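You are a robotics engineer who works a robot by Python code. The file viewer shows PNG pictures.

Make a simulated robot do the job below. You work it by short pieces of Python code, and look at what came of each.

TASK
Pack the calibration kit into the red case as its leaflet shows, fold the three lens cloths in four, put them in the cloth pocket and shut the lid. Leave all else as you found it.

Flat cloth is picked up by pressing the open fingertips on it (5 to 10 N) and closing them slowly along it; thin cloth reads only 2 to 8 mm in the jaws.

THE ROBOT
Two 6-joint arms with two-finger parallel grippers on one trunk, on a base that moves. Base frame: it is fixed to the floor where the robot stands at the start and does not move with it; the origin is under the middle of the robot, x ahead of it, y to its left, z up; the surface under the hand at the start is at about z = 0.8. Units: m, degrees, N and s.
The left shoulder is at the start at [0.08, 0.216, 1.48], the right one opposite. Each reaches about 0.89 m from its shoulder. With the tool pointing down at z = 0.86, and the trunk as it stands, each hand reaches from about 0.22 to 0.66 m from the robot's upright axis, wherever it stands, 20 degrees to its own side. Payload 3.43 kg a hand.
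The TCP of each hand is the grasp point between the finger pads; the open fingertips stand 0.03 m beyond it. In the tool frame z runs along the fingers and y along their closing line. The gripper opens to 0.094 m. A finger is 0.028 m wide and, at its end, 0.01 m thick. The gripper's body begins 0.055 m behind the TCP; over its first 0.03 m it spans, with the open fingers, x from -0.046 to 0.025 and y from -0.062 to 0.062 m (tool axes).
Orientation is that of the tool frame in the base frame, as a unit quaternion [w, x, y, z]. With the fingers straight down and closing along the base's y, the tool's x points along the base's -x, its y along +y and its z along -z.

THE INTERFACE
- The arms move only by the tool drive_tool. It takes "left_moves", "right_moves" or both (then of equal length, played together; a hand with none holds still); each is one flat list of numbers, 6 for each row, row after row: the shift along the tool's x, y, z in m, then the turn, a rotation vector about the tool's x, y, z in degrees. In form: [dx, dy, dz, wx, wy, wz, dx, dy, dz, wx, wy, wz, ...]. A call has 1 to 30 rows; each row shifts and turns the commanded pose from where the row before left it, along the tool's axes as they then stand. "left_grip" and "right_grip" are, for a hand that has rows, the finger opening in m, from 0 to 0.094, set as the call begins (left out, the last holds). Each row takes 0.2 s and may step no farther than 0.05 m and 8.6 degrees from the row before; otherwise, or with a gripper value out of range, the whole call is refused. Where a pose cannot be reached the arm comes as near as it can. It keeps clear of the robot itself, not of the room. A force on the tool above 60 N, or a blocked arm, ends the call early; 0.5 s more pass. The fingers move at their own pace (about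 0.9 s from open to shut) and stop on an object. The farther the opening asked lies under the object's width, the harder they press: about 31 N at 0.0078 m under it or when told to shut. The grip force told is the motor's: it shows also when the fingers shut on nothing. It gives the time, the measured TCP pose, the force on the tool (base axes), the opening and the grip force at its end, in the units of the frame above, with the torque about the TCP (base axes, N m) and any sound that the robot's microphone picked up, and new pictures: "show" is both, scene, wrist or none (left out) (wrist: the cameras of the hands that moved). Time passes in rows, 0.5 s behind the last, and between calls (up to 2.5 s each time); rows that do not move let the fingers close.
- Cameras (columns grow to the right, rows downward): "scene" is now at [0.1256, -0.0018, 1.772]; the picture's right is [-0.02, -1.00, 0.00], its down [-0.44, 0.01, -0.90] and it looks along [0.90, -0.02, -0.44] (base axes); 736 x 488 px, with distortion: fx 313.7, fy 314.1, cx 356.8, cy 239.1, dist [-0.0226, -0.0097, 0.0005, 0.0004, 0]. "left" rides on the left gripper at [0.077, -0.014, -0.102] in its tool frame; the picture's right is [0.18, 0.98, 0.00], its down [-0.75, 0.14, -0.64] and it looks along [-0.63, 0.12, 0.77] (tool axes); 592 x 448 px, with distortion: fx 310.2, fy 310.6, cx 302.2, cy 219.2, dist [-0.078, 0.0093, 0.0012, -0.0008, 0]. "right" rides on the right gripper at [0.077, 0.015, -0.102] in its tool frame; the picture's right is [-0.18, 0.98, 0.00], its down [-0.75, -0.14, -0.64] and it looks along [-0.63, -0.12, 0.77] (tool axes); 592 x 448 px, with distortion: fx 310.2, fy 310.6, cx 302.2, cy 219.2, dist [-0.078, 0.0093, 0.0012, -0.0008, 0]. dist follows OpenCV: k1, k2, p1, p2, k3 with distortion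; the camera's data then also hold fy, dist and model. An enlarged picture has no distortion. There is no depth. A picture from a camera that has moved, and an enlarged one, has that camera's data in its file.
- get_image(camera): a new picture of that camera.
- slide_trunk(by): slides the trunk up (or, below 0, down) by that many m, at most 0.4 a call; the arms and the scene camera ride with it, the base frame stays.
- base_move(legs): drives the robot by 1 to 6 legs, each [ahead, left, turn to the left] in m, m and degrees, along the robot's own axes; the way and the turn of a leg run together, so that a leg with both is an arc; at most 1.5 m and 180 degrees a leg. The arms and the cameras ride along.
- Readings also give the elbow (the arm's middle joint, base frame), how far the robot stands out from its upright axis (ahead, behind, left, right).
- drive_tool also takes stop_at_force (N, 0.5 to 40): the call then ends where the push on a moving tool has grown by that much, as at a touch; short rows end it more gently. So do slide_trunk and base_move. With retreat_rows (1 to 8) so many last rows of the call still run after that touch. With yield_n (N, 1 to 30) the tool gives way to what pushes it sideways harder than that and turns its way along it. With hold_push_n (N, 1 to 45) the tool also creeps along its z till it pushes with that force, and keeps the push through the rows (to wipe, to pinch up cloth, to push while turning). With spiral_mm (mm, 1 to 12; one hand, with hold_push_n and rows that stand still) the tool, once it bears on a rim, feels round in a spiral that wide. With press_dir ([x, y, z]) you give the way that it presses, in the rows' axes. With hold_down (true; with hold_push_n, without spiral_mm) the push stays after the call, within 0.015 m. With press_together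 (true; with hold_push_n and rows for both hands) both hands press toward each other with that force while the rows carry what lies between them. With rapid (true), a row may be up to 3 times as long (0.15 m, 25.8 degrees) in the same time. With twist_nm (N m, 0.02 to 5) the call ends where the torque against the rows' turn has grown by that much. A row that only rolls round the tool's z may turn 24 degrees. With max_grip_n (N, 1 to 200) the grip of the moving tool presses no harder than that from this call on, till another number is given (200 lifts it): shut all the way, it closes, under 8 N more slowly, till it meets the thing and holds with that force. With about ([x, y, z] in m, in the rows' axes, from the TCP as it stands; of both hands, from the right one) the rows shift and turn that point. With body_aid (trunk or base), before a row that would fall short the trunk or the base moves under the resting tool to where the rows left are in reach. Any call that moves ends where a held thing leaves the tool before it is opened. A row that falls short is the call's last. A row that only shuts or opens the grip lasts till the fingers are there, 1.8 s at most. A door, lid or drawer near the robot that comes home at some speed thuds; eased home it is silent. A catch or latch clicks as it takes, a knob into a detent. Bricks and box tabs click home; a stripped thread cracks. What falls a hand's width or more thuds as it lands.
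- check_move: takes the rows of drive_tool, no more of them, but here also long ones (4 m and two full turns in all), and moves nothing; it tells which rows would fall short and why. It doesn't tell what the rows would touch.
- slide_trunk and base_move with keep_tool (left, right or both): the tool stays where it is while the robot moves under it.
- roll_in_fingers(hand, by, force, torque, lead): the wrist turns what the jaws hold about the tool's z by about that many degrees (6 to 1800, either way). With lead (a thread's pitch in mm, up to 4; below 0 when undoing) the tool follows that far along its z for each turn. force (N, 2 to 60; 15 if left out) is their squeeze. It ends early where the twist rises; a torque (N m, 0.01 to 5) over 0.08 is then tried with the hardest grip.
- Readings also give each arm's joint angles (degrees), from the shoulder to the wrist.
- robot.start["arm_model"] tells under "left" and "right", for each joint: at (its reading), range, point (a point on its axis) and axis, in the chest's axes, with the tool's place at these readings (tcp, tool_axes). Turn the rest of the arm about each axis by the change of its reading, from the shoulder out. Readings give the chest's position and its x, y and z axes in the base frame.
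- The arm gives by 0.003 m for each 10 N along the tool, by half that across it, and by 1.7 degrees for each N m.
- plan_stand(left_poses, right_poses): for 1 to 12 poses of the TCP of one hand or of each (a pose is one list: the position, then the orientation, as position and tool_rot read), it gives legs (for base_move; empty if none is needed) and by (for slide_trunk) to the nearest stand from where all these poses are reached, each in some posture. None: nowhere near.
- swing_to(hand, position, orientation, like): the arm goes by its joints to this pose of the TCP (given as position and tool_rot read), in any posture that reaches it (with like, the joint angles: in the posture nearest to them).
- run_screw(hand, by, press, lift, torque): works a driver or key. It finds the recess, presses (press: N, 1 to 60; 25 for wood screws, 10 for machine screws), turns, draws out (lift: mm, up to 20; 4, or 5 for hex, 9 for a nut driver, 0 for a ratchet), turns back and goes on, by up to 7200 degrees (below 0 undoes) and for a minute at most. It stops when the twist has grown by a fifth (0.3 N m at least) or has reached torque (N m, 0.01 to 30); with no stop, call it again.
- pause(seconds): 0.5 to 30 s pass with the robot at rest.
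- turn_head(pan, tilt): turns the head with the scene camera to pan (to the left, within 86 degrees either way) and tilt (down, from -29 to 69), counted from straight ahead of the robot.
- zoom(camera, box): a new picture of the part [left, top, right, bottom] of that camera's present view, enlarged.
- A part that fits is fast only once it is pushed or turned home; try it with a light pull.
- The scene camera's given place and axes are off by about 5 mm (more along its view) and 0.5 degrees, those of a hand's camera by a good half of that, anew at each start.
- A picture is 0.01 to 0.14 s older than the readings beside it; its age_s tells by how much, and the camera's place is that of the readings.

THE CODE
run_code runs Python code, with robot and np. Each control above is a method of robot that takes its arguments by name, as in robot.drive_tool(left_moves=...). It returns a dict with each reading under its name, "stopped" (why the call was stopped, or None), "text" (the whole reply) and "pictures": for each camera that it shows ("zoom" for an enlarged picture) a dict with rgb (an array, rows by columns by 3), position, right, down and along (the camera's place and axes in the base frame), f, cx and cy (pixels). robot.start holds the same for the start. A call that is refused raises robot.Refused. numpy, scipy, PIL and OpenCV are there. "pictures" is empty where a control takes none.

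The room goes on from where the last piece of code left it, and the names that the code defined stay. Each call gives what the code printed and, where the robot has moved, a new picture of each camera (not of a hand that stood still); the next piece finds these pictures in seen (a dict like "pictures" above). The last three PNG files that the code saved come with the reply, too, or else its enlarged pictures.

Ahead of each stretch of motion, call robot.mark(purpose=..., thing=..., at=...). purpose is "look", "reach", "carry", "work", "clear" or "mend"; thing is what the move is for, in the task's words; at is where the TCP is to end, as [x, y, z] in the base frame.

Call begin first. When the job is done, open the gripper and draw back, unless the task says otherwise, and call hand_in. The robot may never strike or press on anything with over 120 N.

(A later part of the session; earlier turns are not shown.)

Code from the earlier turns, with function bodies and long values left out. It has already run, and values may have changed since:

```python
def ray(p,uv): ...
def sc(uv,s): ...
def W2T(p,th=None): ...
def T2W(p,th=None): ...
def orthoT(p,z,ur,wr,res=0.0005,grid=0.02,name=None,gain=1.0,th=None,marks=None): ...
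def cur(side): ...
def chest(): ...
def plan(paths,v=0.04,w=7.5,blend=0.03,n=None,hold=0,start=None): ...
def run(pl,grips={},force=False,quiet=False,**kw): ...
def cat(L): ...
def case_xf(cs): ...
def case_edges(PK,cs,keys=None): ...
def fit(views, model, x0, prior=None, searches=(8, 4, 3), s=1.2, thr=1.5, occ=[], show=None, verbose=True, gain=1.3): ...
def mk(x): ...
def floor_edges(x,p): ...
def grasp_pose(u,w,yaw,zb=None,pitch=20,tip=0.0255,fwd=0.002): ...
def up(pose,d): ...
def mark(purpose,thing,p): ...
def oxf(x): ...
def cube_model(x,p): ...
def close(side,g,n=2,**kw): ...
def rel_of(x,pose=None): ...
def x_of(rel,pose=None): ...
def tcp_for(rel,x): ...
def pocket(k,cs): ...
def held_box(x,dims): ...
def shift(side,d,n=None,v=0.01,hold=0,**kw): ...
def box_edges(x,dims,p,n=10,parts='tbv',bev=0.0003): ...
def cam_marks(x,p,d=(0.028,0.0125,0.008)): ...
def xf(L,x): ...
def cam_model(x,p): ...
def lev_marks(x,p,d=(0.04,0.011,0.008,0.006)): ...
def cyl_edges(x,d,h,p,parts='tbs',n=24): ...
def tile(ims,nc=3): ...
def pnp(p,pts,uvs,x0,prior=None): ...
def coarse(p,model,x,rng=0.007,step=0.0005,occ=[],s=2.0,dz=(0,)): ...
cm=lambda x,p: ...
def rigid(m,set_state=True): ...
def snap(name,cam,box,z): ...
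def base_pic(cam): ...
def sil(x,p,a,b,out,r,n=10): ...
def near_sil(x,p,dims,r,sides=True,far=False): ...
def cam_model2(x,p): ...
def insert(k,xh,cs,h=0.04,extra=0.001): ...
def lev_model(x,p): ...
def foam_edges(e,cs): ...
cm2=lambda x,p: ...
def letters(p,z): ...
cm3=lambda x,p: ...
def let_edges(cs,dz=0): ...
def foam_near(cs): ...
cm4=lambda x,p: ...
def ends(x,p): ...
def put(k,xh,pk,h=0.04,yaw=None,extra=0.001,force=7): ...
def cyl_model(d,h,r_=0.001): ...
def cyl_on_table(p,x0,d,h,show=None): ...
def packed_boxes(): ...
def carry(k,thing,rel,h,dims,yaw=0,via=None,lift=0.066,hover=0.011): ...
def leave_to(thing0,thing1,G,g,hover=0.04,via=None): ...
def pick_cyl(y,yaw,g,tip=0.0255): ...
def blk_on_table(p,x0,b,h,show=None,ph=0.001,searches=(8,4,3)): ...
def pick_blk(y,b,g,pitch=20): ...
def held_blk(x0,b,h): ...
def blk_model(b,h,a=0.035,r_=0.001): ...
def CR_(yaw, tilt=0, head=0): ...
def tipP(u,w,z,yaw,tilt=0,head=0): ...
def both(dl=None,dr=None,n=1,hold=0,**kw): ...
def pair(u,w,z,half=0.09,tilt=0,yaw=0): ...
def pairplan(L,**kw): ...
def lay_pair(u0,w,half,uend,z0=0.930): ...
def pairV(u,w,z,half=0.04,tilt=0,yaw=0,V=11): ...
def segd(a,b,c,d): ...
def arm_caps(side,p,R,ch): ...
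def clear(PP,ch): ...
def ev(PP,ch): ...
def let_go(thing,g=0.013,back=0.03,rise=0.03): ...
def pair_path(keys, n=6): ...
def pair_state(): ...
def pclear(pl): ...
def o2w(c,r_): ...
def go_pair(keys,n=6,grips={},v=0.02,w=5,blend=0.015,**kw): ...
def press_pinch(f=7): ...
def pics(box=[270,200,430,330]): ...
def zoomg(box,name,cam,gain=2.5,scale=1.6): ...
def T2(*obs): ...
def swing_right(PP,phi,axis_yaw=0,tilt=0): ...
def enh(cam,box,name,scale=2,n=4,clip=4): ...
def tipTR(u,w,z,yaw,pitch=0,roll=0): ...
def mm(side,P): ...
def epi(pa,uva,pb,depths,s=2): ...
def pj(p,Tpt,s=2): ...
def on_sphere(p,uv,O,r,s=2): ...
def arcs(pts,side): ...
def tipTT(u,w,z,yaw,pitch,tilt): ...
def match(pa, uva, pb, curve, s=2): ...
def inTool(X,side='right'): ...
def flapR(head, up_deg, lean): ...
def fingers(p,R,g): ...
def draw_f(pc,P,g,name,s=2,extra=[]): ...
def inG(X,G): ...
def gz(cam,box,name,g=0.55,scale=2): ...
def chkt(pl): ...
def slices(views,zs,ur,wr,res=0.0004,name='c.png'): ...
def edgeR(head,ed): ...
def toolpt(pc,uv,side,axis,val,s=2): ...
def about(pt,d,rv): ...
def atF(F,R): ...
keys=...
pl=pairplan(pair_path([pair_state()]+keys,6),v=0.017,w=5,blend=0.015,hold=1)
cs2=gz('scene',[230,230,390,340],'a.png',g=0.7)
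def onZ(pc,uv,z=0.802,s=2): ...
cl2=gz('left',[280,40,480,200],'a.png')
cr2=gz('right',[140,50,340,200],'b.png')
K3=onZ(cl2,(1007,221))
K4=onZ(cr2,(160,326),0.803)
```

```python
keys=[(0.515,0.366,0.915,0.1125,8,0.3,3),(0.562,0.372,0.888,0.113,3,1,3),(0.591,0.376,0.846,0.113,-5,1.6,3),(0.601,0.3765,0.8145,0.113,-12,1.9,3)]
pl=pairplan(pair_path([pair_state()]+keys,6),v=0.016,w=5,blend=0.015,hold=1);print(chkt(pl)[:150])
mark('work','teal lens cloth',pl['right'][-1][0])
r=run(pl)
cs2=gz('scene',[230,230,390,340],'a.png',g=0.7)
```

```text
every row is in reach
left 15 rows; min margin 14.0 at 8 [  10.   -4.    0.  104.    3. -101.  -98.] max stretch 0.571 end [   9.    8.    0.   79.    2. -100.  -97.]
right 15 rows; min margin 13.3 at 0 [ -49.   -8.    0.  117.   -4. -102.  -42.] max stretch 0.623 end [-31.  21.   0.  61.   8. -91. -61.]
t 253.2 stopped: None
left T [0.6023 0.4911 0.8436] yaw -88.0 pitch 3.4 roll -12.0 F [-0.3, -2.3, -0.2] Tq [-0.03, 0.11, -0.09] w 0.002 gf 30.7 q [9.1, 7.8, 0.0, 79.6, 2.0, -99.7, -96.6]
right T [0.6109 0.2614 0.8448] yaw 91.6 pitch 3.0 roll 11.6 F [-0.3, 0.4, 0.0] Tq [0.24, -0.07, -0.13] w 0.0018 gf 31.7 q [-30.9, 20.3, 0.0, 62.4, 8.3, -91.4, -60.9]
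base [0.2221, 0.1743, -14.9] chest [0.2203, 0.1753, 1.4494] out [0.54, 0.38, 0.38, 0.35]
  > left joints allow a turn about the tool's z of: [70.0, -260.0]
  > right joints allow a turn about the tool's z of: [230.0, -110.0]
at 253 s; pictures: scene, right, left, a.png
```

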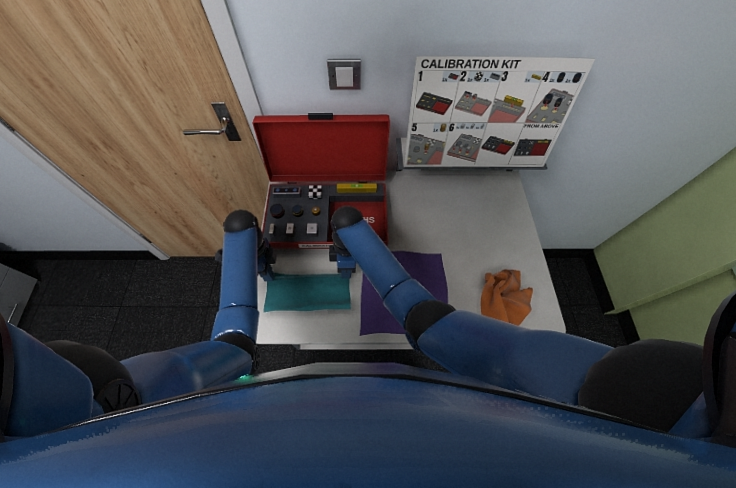

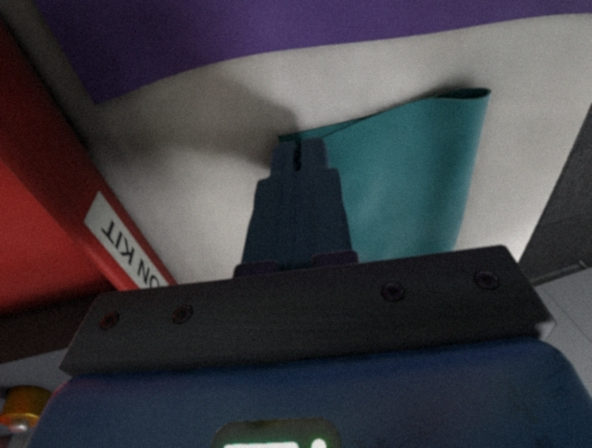

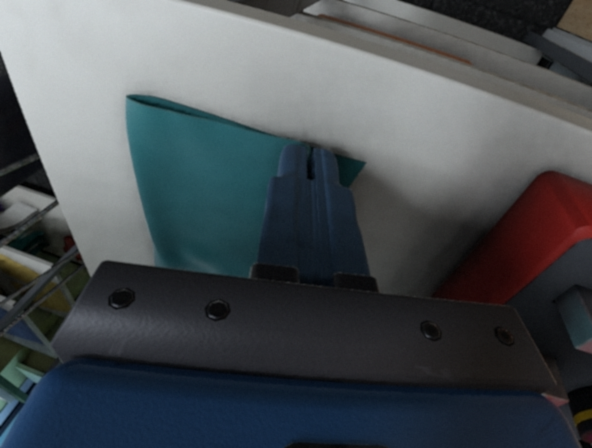

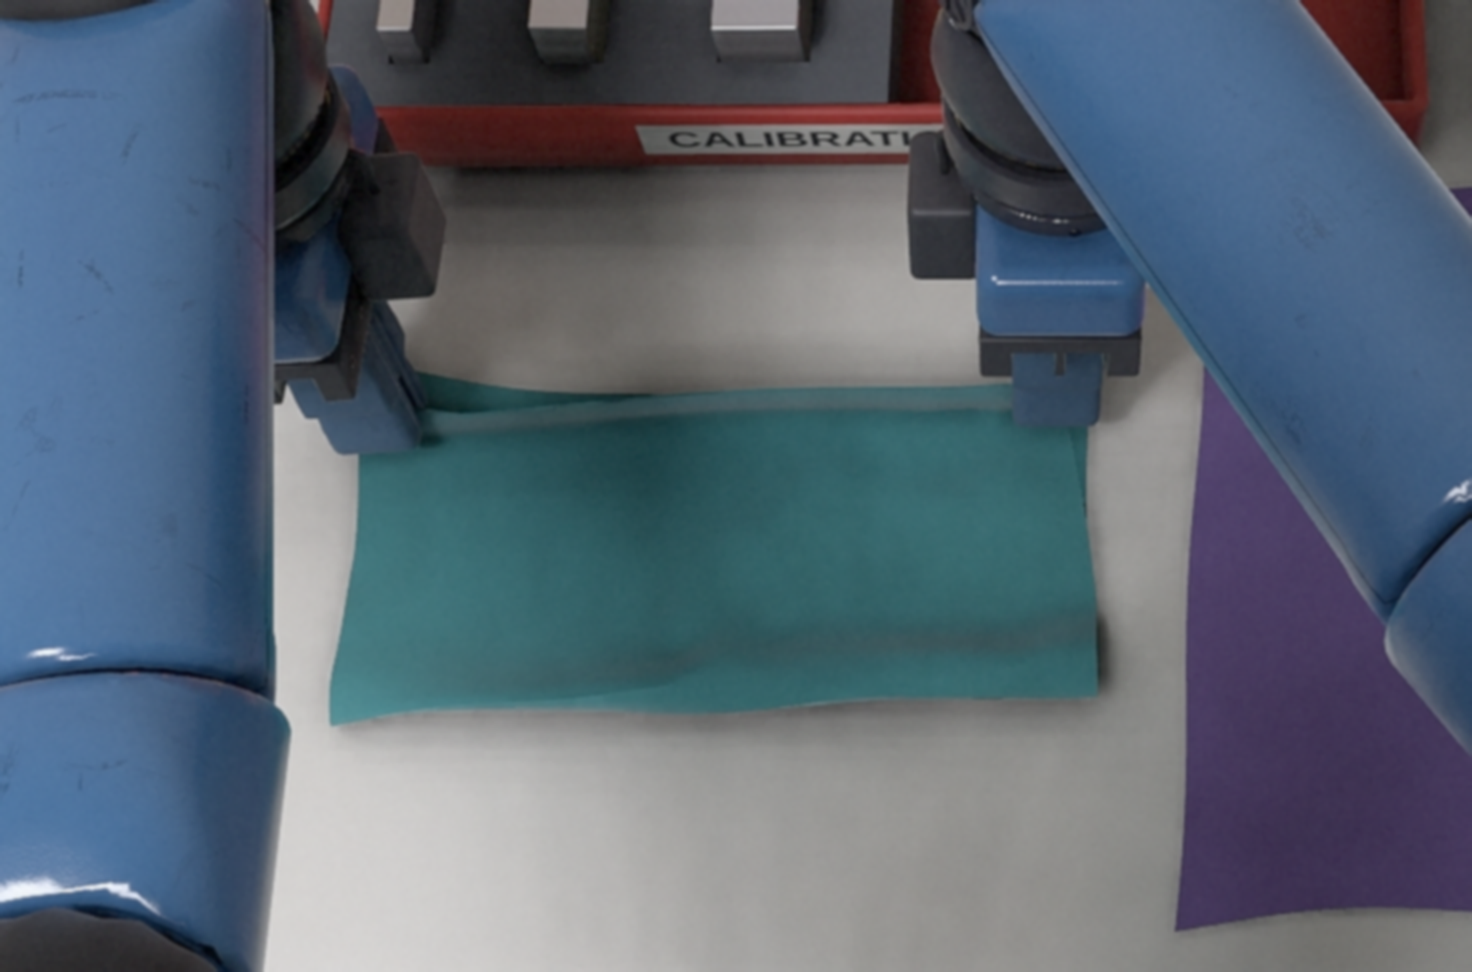

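```python
print([onZ(cs2,q,0.805) for q in((332,724),(500,709),(720,712),(900,697),(1097,695))])
cl2=gz('left',[100,60,400,230],'a.png');cr2=gz('right',[240,50,520,220],'b.png')
```

```text
[array([0.4966, 0.4953, 0.805 ]), array([0.5014, 0.4414, 0.805 ]), array([0.5002, 0.37  , 0.805 ]), array([0.505 , 0.3119, 0.805 ]), array([0.5055, 0.248 , 0.805 ])]
at 253 s; pictures: a.png, b.png
```

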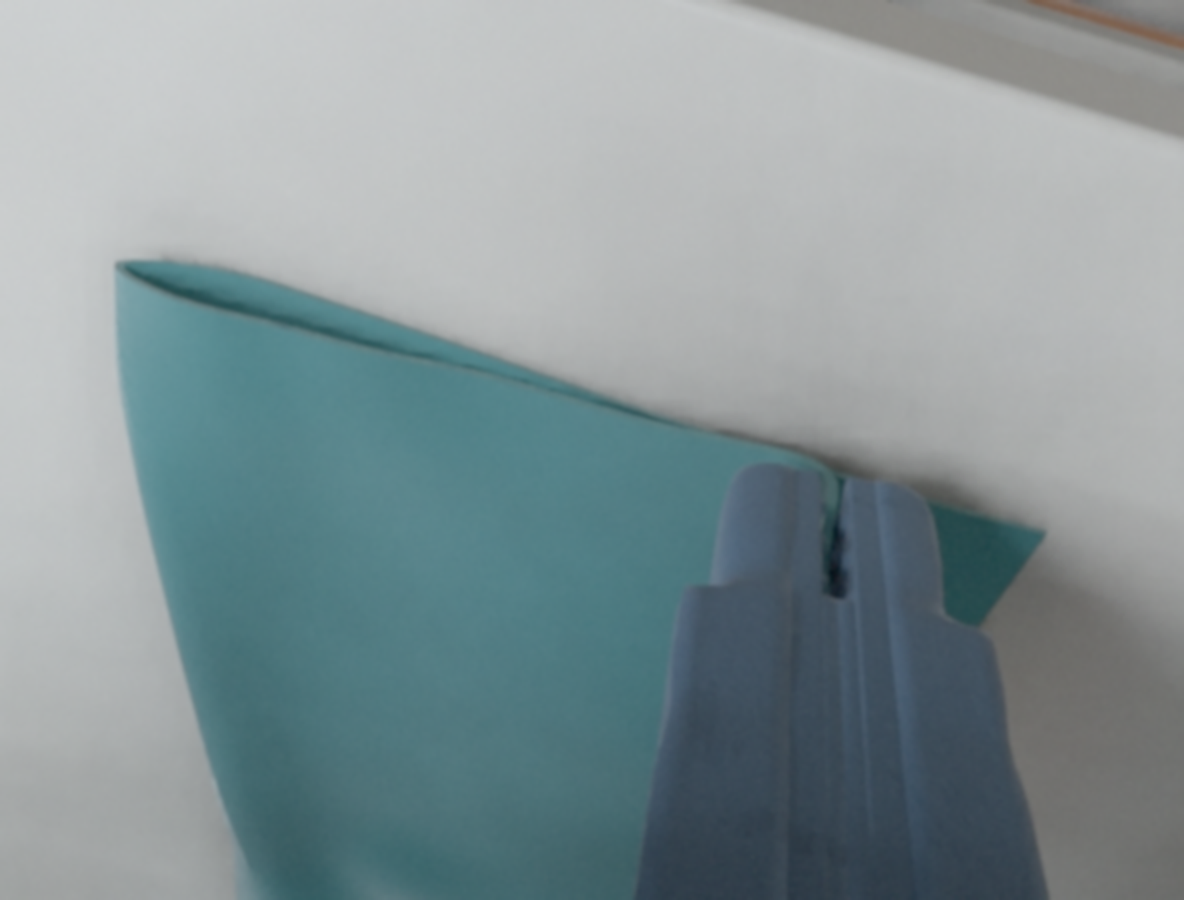

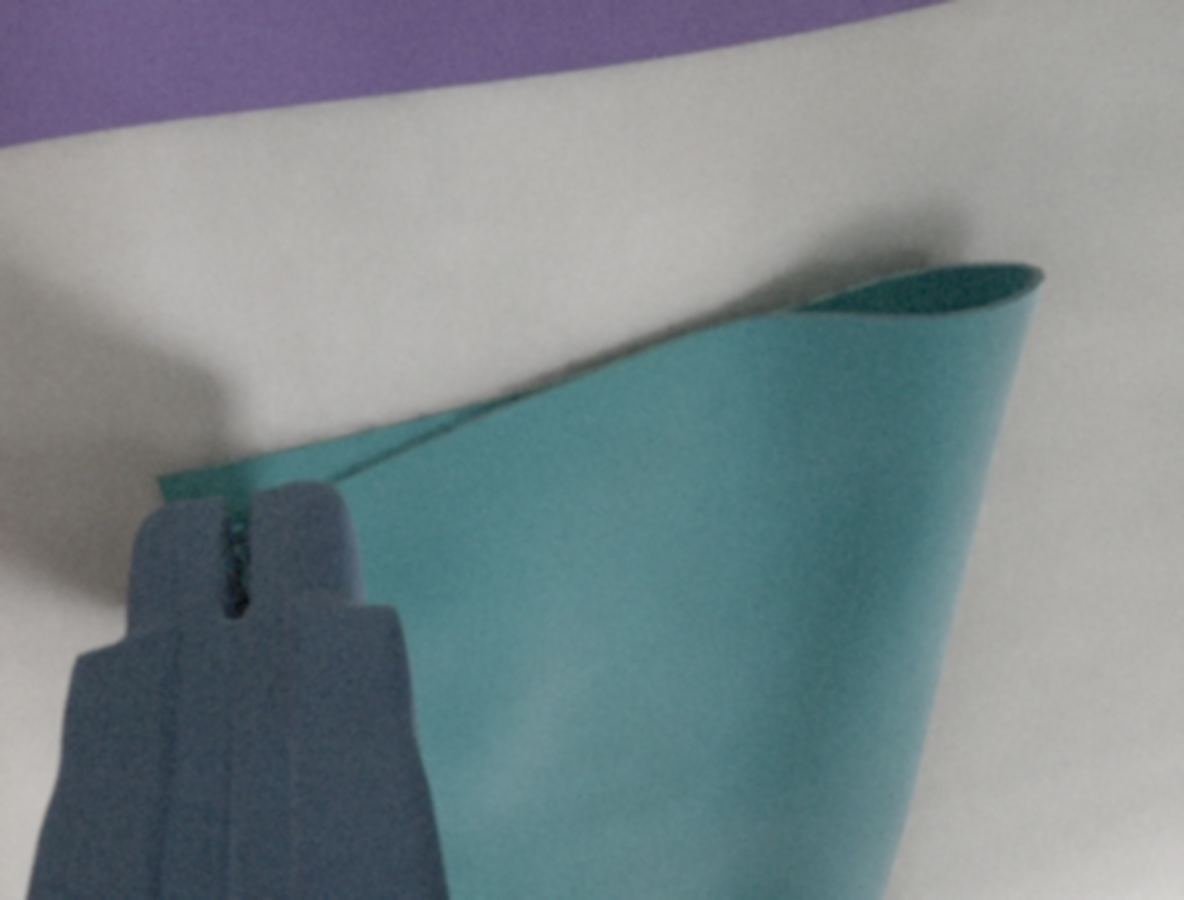

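```python
print('crease R',T2((cr2,(1043,277),2),(cs2,(1097,695),2)),'K4',onZ(cr2,(160,480),0.803))
print('crease L',T2((cl2,(118,264),2),(cs2,(332,724),2)),'K3',onZ(cl2,(1044,533),0.802))
eS=[(1070,428),(1080,480),(1087,530),(1097,620),(1097,695)]
for uv in((345,476),(450,425),(600,368),(750,315),(900,315),(1000,305)): print(uv,match(cr2,uv,cs2,eS))
for s in('left','right'): p,R=cur(s);print(W2T(p+0.03*R[:,2]))
```

```text
crease R (array([0.5038, 0.2479, 0.8114]), array([0.1, 0.1])) K4 [0.613  0.2506 0.803 ]
crease L (array([0.4962, 0.4958, 0.805 ]), array([0.6, 0.6])) K3 [0.6231 0.4975 0.802 ]
(345, 476) (array([0.5899, 0.2564, 0.8025]), np.float64(0.1), array([1074.,  451.]))
(450, 425) (array([0.5751, 0.2538, 0.8006]), np.float64(0.1), array([1082.,  495.]))
(600, 368) (array([0.555 , 0.2512, 0.8004]), np.float64(0.1), array([1090.,  552.]))
(750, 315) (array([0.536 , 0.2487, 0.8016]), np.float64(0.2), array([1096.,  606.]))
(900, 315) (array([0.5222, 0.2481, 0.8117]), np.float64(0.1), array([1097.,  639.]))
(1000, 305) (array([0.5124, 0.2478, 0.8158]), np.float64(0.0), array([1097.,  665.]))
[0.5962 0.4891 0.8143]
[0.6049 0.2629 0.8154]
at 253 s; pictures: none, as the robot has not moved
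```

```python
cr3=gz('right',[265,115,355,185],'a.png',g=0.45)
cs3=gz('scene',[325,260,365,295],'b.png',g=0.6)
```

```text
at 253 s; pictures: a.png, b.png
```

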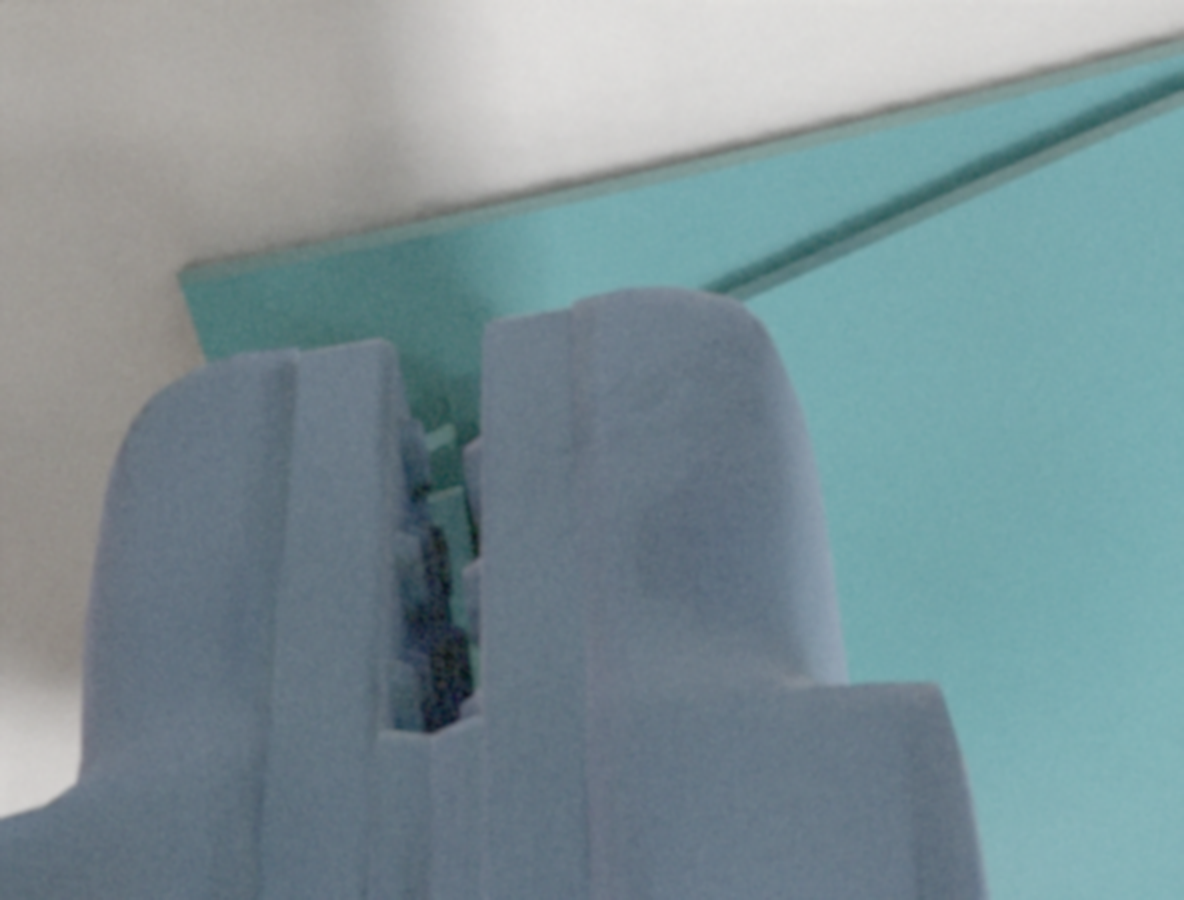

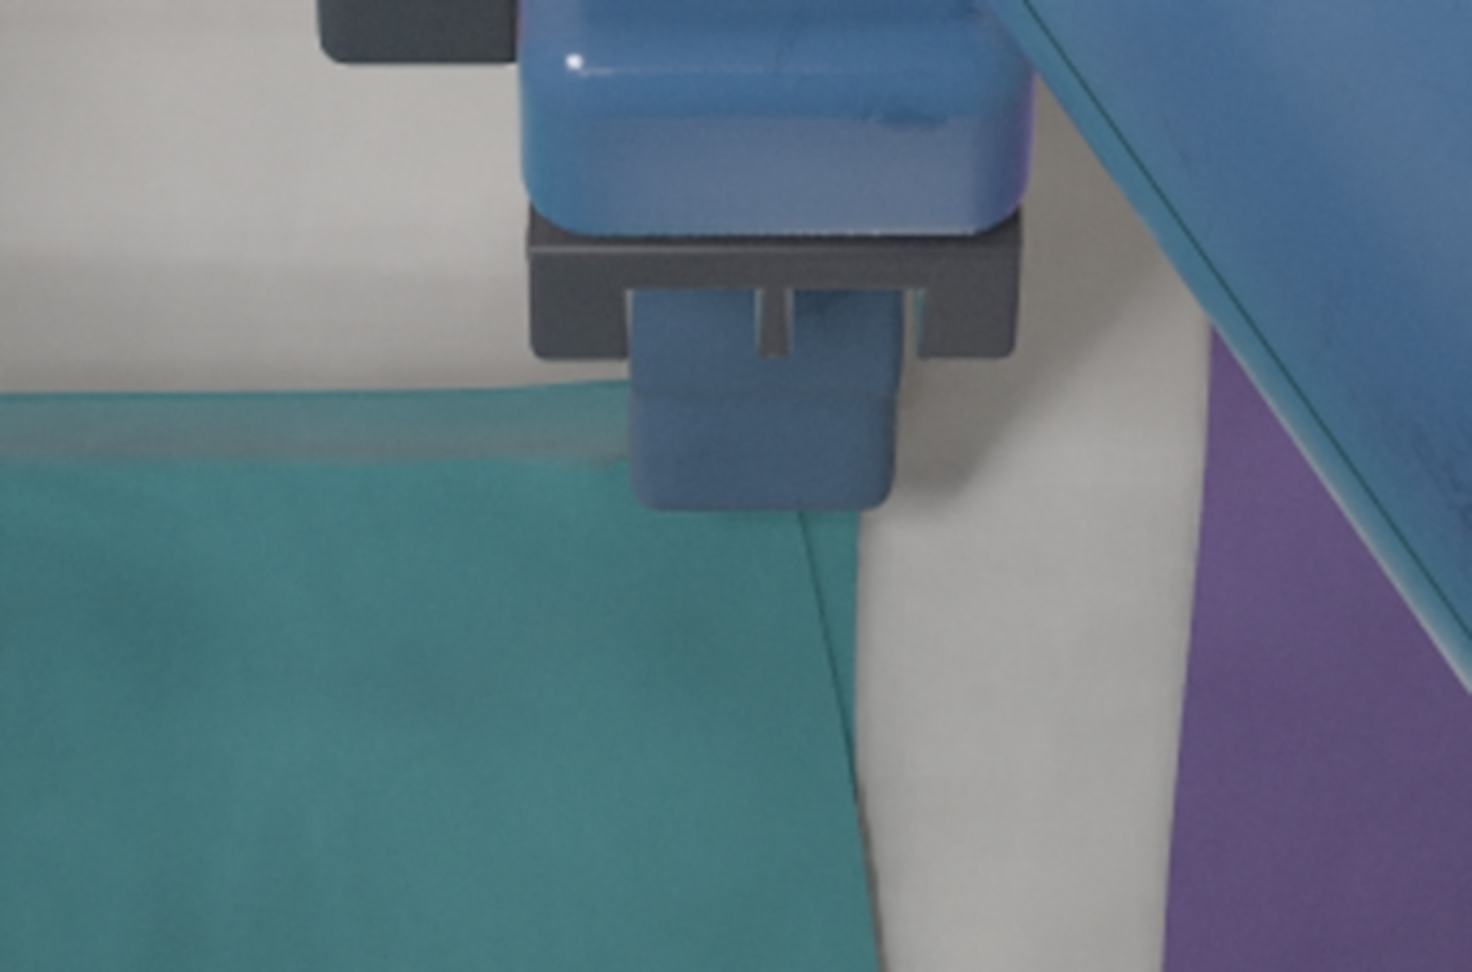

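```python
keys=[(0.589,0.376,0.848,0.113,-7,1,3),(0.553,0.375,0.893,0.113,0,-1,3)]
keys2=[(0.582,0.376,0.848,0.113,-7,-1.4,3),(0.5945,0.376,0.8145,0.1135,-14,-1.4,3)]
pl=pairplan(pair_path([pair_state()]+keys+keys2,6),v=0.018,w=5,blend=0.004,hold=1);print(chkt(pl)[:150])
mark('mend','teal lens cloth',pl['right'][-1][0])
r=run(pl)
cs2=gz('scene',[230,230,390,340],'a.png',g=0.7)
cr2=gz('right',[240,50,520,220],'b.png')
```

```text
every row is in reach
left 13 rows; min margin 10.2 at 5 [  11.   -6.    0.  110.    3. -105. -101.] max stretch 0.579 end [   8.    9.    0.   77.    1. -101.  -99.]
right 13 rows; min margin 14.1 at 5 [ -38.    6.    0.   97.    3. -101.  -51.] max stretch 0.619 end [-31.  20.   0.  63.  10. -93. -58.]
t 256.2 stopped: None
left T [0.6043 0.4907 0.8437] yaw -91.1 pitch 2.8 roll -14.1 F [-0.2, -2.1, 0.2] Tq [-0.06, 0.14, -0.11] w 0.002 gf 31.1 q [8.2, 9.4, 0.0, 77.2, 0.6, -101.0, -99.0]
right T [0.5989 0.2611 0.8434] yaw 88.7 pitch 2.8 roll 14.2 F [0.5, 0.9, -0.4] Tq [0.29, 0.02, -0.08] w 0.0018 gf 31.1 q [-30.9, 19.7, 0.0, 62.6, 10.0, -92.9, -57.9]
base [0.2221, 0.1743, -14.9] chest [0.2201, 0.1752, 1.4494] out [0.54, 0.38, 0.37, 0.35]
  > left joints allow a turn about the tool's z of: [70.0, -270.0]
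  > right joints allow a turn about the tool's z of: [230.0, -110.0]
at 256 s; pictures: scene, right, left, a.png, b.png
```

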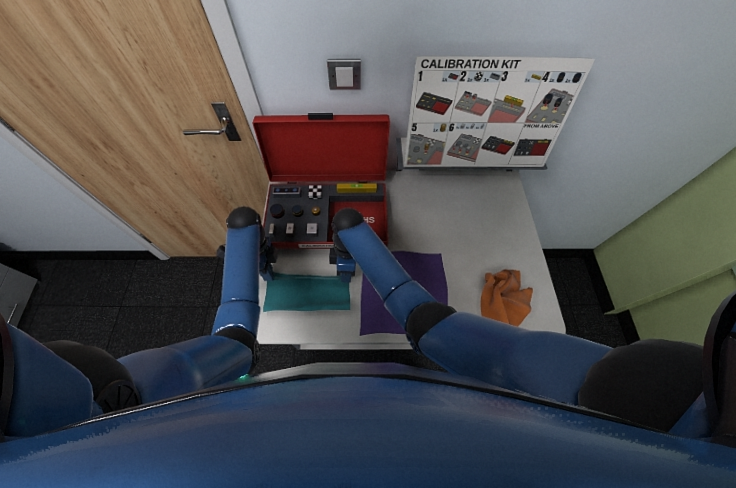

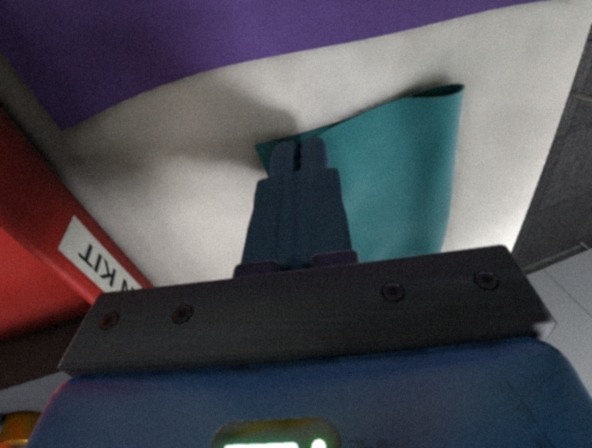

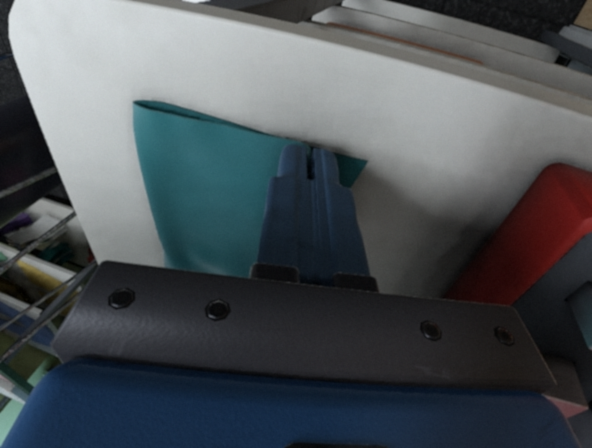

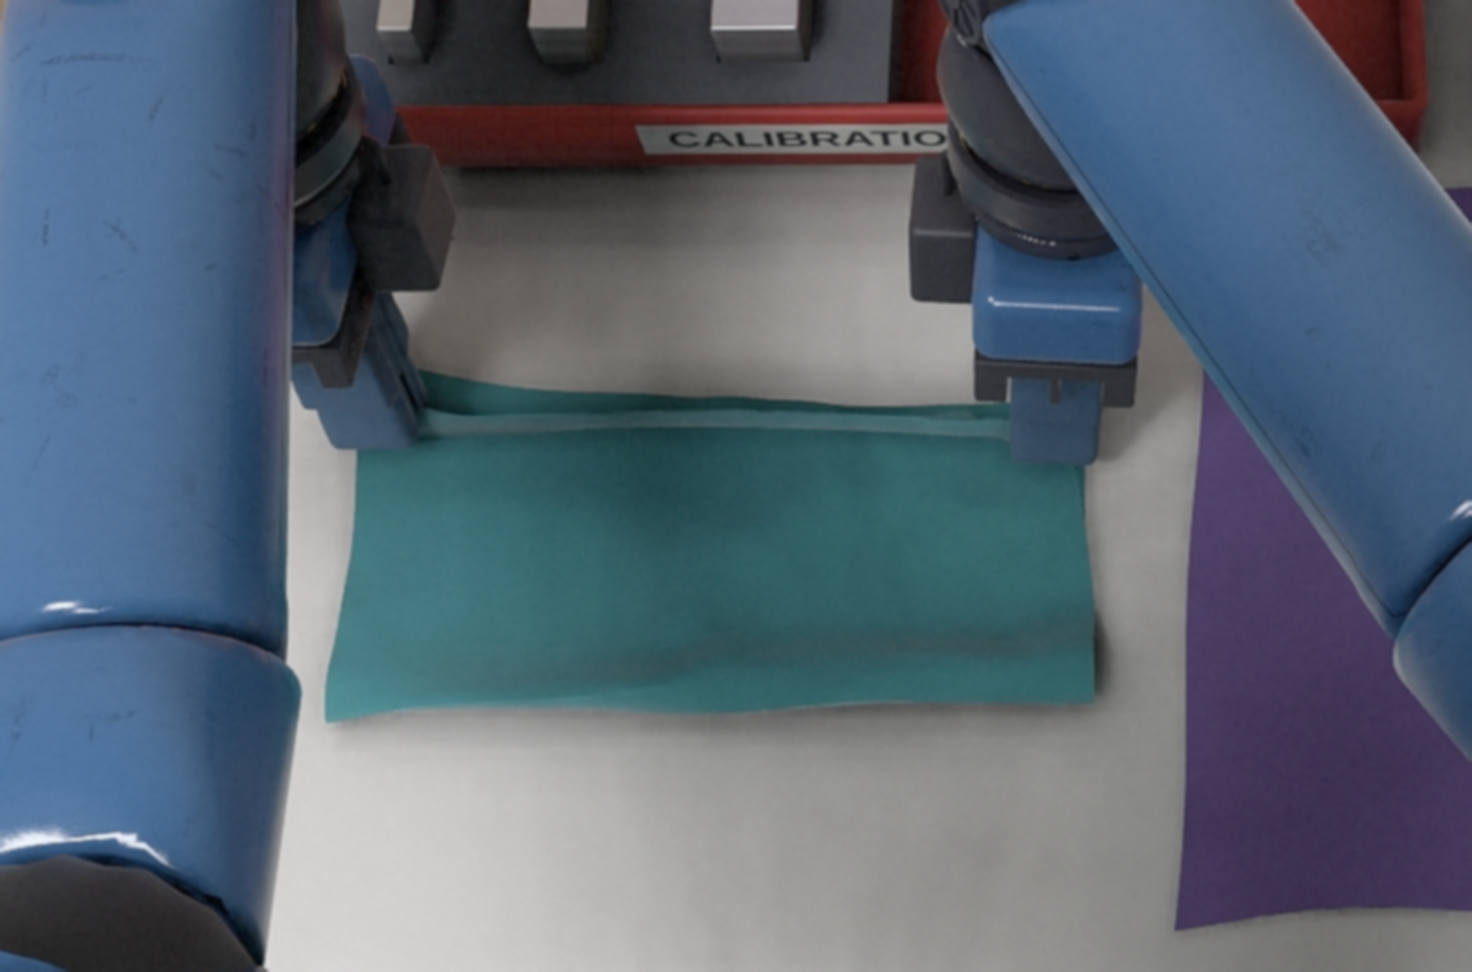

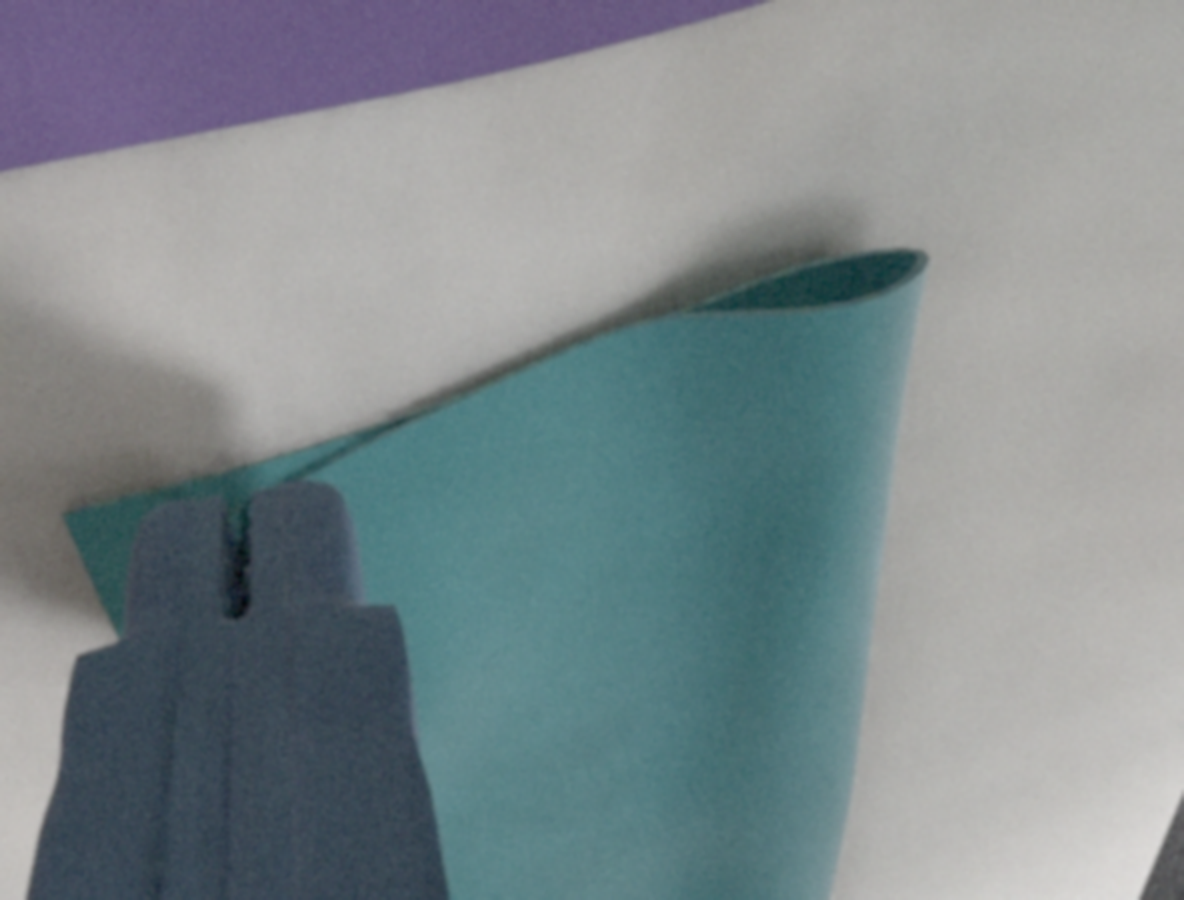

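```python
(pl_,Rl),(pr_,Rr)=cur('left'),cur('right')
mark('clear','teal lens cloth',pr_+[0,0,0.06])
pl=plan({s:[(p-0.025*R[:,2]+T2W([0.003,0,0]),R),(p-0.03*R[:,2]+T2W([0.003,0,0.04]),R)] for s,(p,R) in(('left',(pl_,Rl)),('right',(pr_,Rr)))},v=0.02,blend=0.01)
for s in pl: pl[s]=[cur(s)]*2+pl[s]
r=run(pl,grips={'left':0.016,'right':0.016})
cs2=gz('scene',[230,230,390,340],'a.png',g=0.7)
ch=chest()
for half,V in((0.049,2.5),(0.05,2),(0.047,4),(0.041,7.5)):
    PP=pairV(0.558,0.3735,0.801,half,0,90,V);print(half,V,ev(PP,ch),clear(PP,ch))
```

```text
left 7 rows; min margin 1.9 at 6 [   8.   10.    0.   88.    1. -113.  -99.] max stretch 0.579 end [   8.   10.    0.   88.    1. -113.  -99.]
right 7 rows; min margin 9.6 at 6 [ -30.   19.    0.   76.   10. -105.  -57.] max stretch 0.620 end [ -30.   19.    0.   76.   10. -105.  -57.]
t 258.5 stopped: None
left T [0.6155 0.4926 0.9119] yaw -91.1 pitch 2.8 roll -14.1 F [2.8, -0.7, -0.3] Tq [0.06, 0.43, -0.03] w 0.0158 gf 0.1 q [8.3, 10.3, 0.0, 88.3, 0.6, -113.0, -98.9]
right T [0.6104 0.259  0.9119] yaw 88.7 pitch 2.8 roll 14.2 F [-1.3, -1.0, -1.0] Tq [0.25, -0.17, -0.18] w 0.0158 gf 0.0 q [-30.0, 19.4, 0.0, 75.6, 10.2, -105.4, -56.6]
base [0.2221, 0.1743, -14.9] chest [0.2213, 0.1752, 1.4494] out [0.55, 0.38, 0.38, 0.35]
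  > left joints allow a turn about the tool's z of: [70.0, -270.0]
  > right joints allow a turn about the tool's z of: [220.0, -110.0]
0.049 2.5 30/0.66/2 (np.float64(0.0020613374804803256), 'wr-fo')
0.05 2 30/0.66/0 (np.float64(0.00035076868175842185), 'wr-fo')
0.047 4 32/0.67/8 (np.float64(0.008272703685814141), 'wr-fo')
0.041 7.5 33/0.67/21 (np.float64(0.02098073191990891), 'wr-fo')
at 259 s; pictures: scene, right, left, a.png
```

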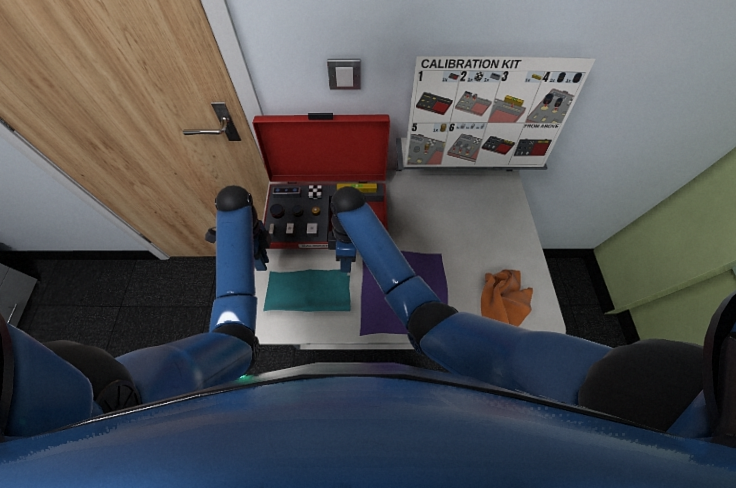

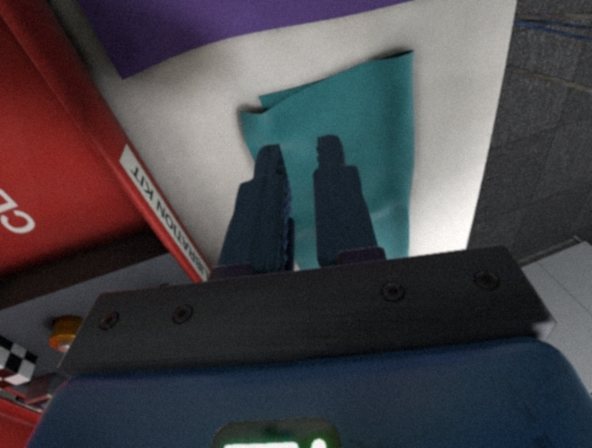

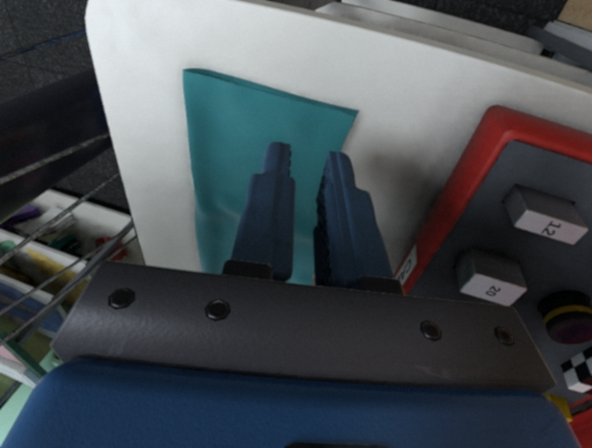

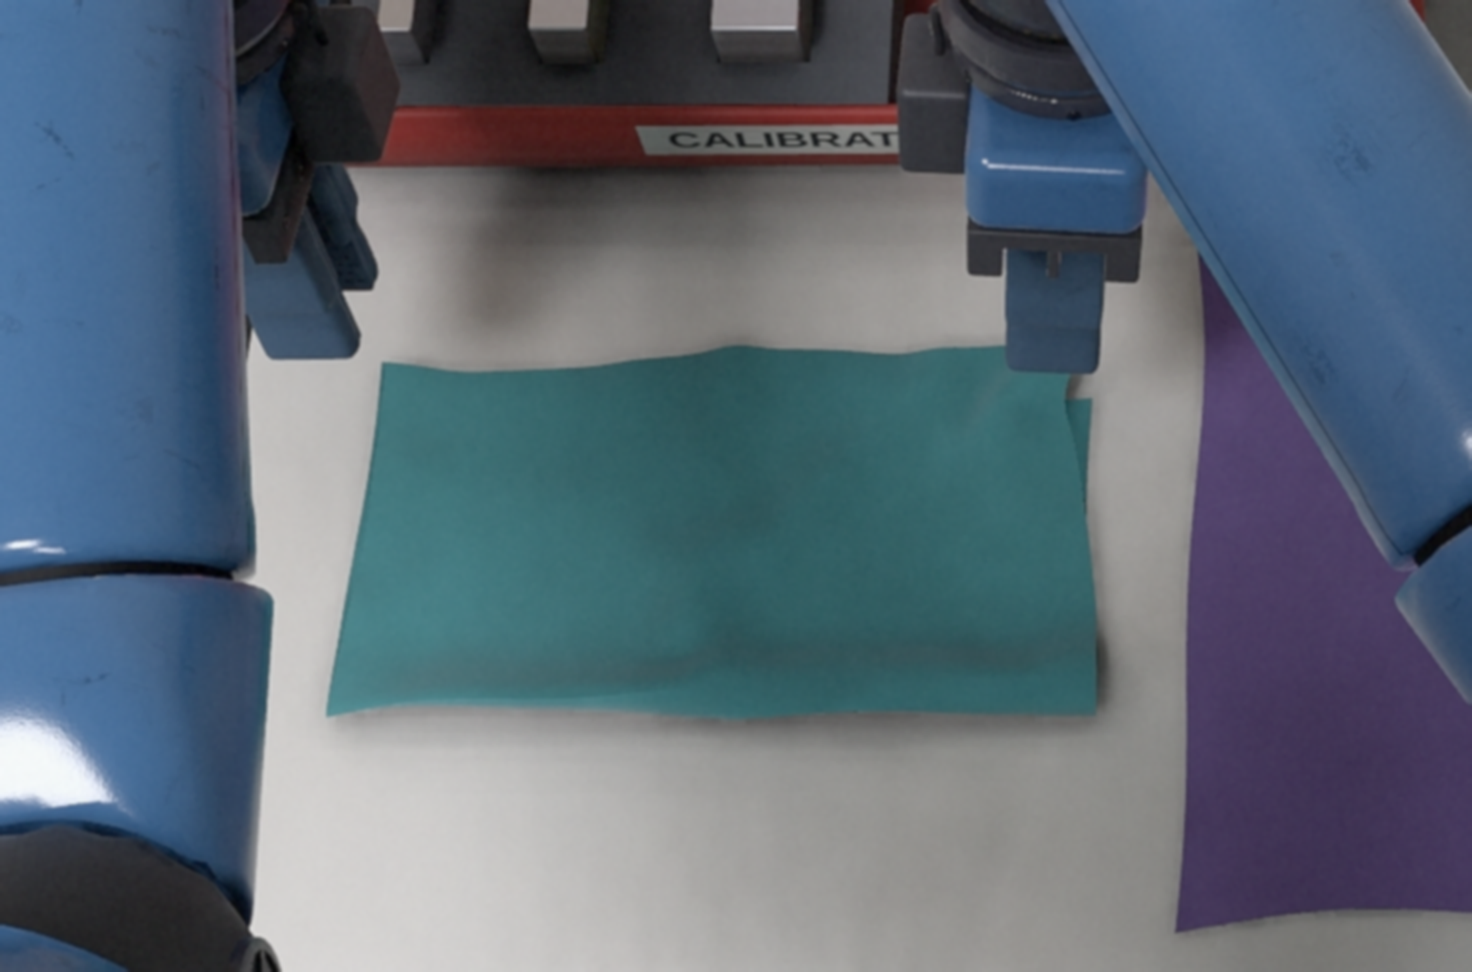

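```python
cr2=gz('right',[220,30,430,190],'a.png');cl2=gz('left',[170,40,390,200],'b.png')
orthoT(cs2,0.804,(0.47,0.66),(0.22,0.53),res=0.0003,grid=0.02,name='c.png',gain=1.8);
```

```text
at 259 s; pictures: a.png, b.png, c.png
```

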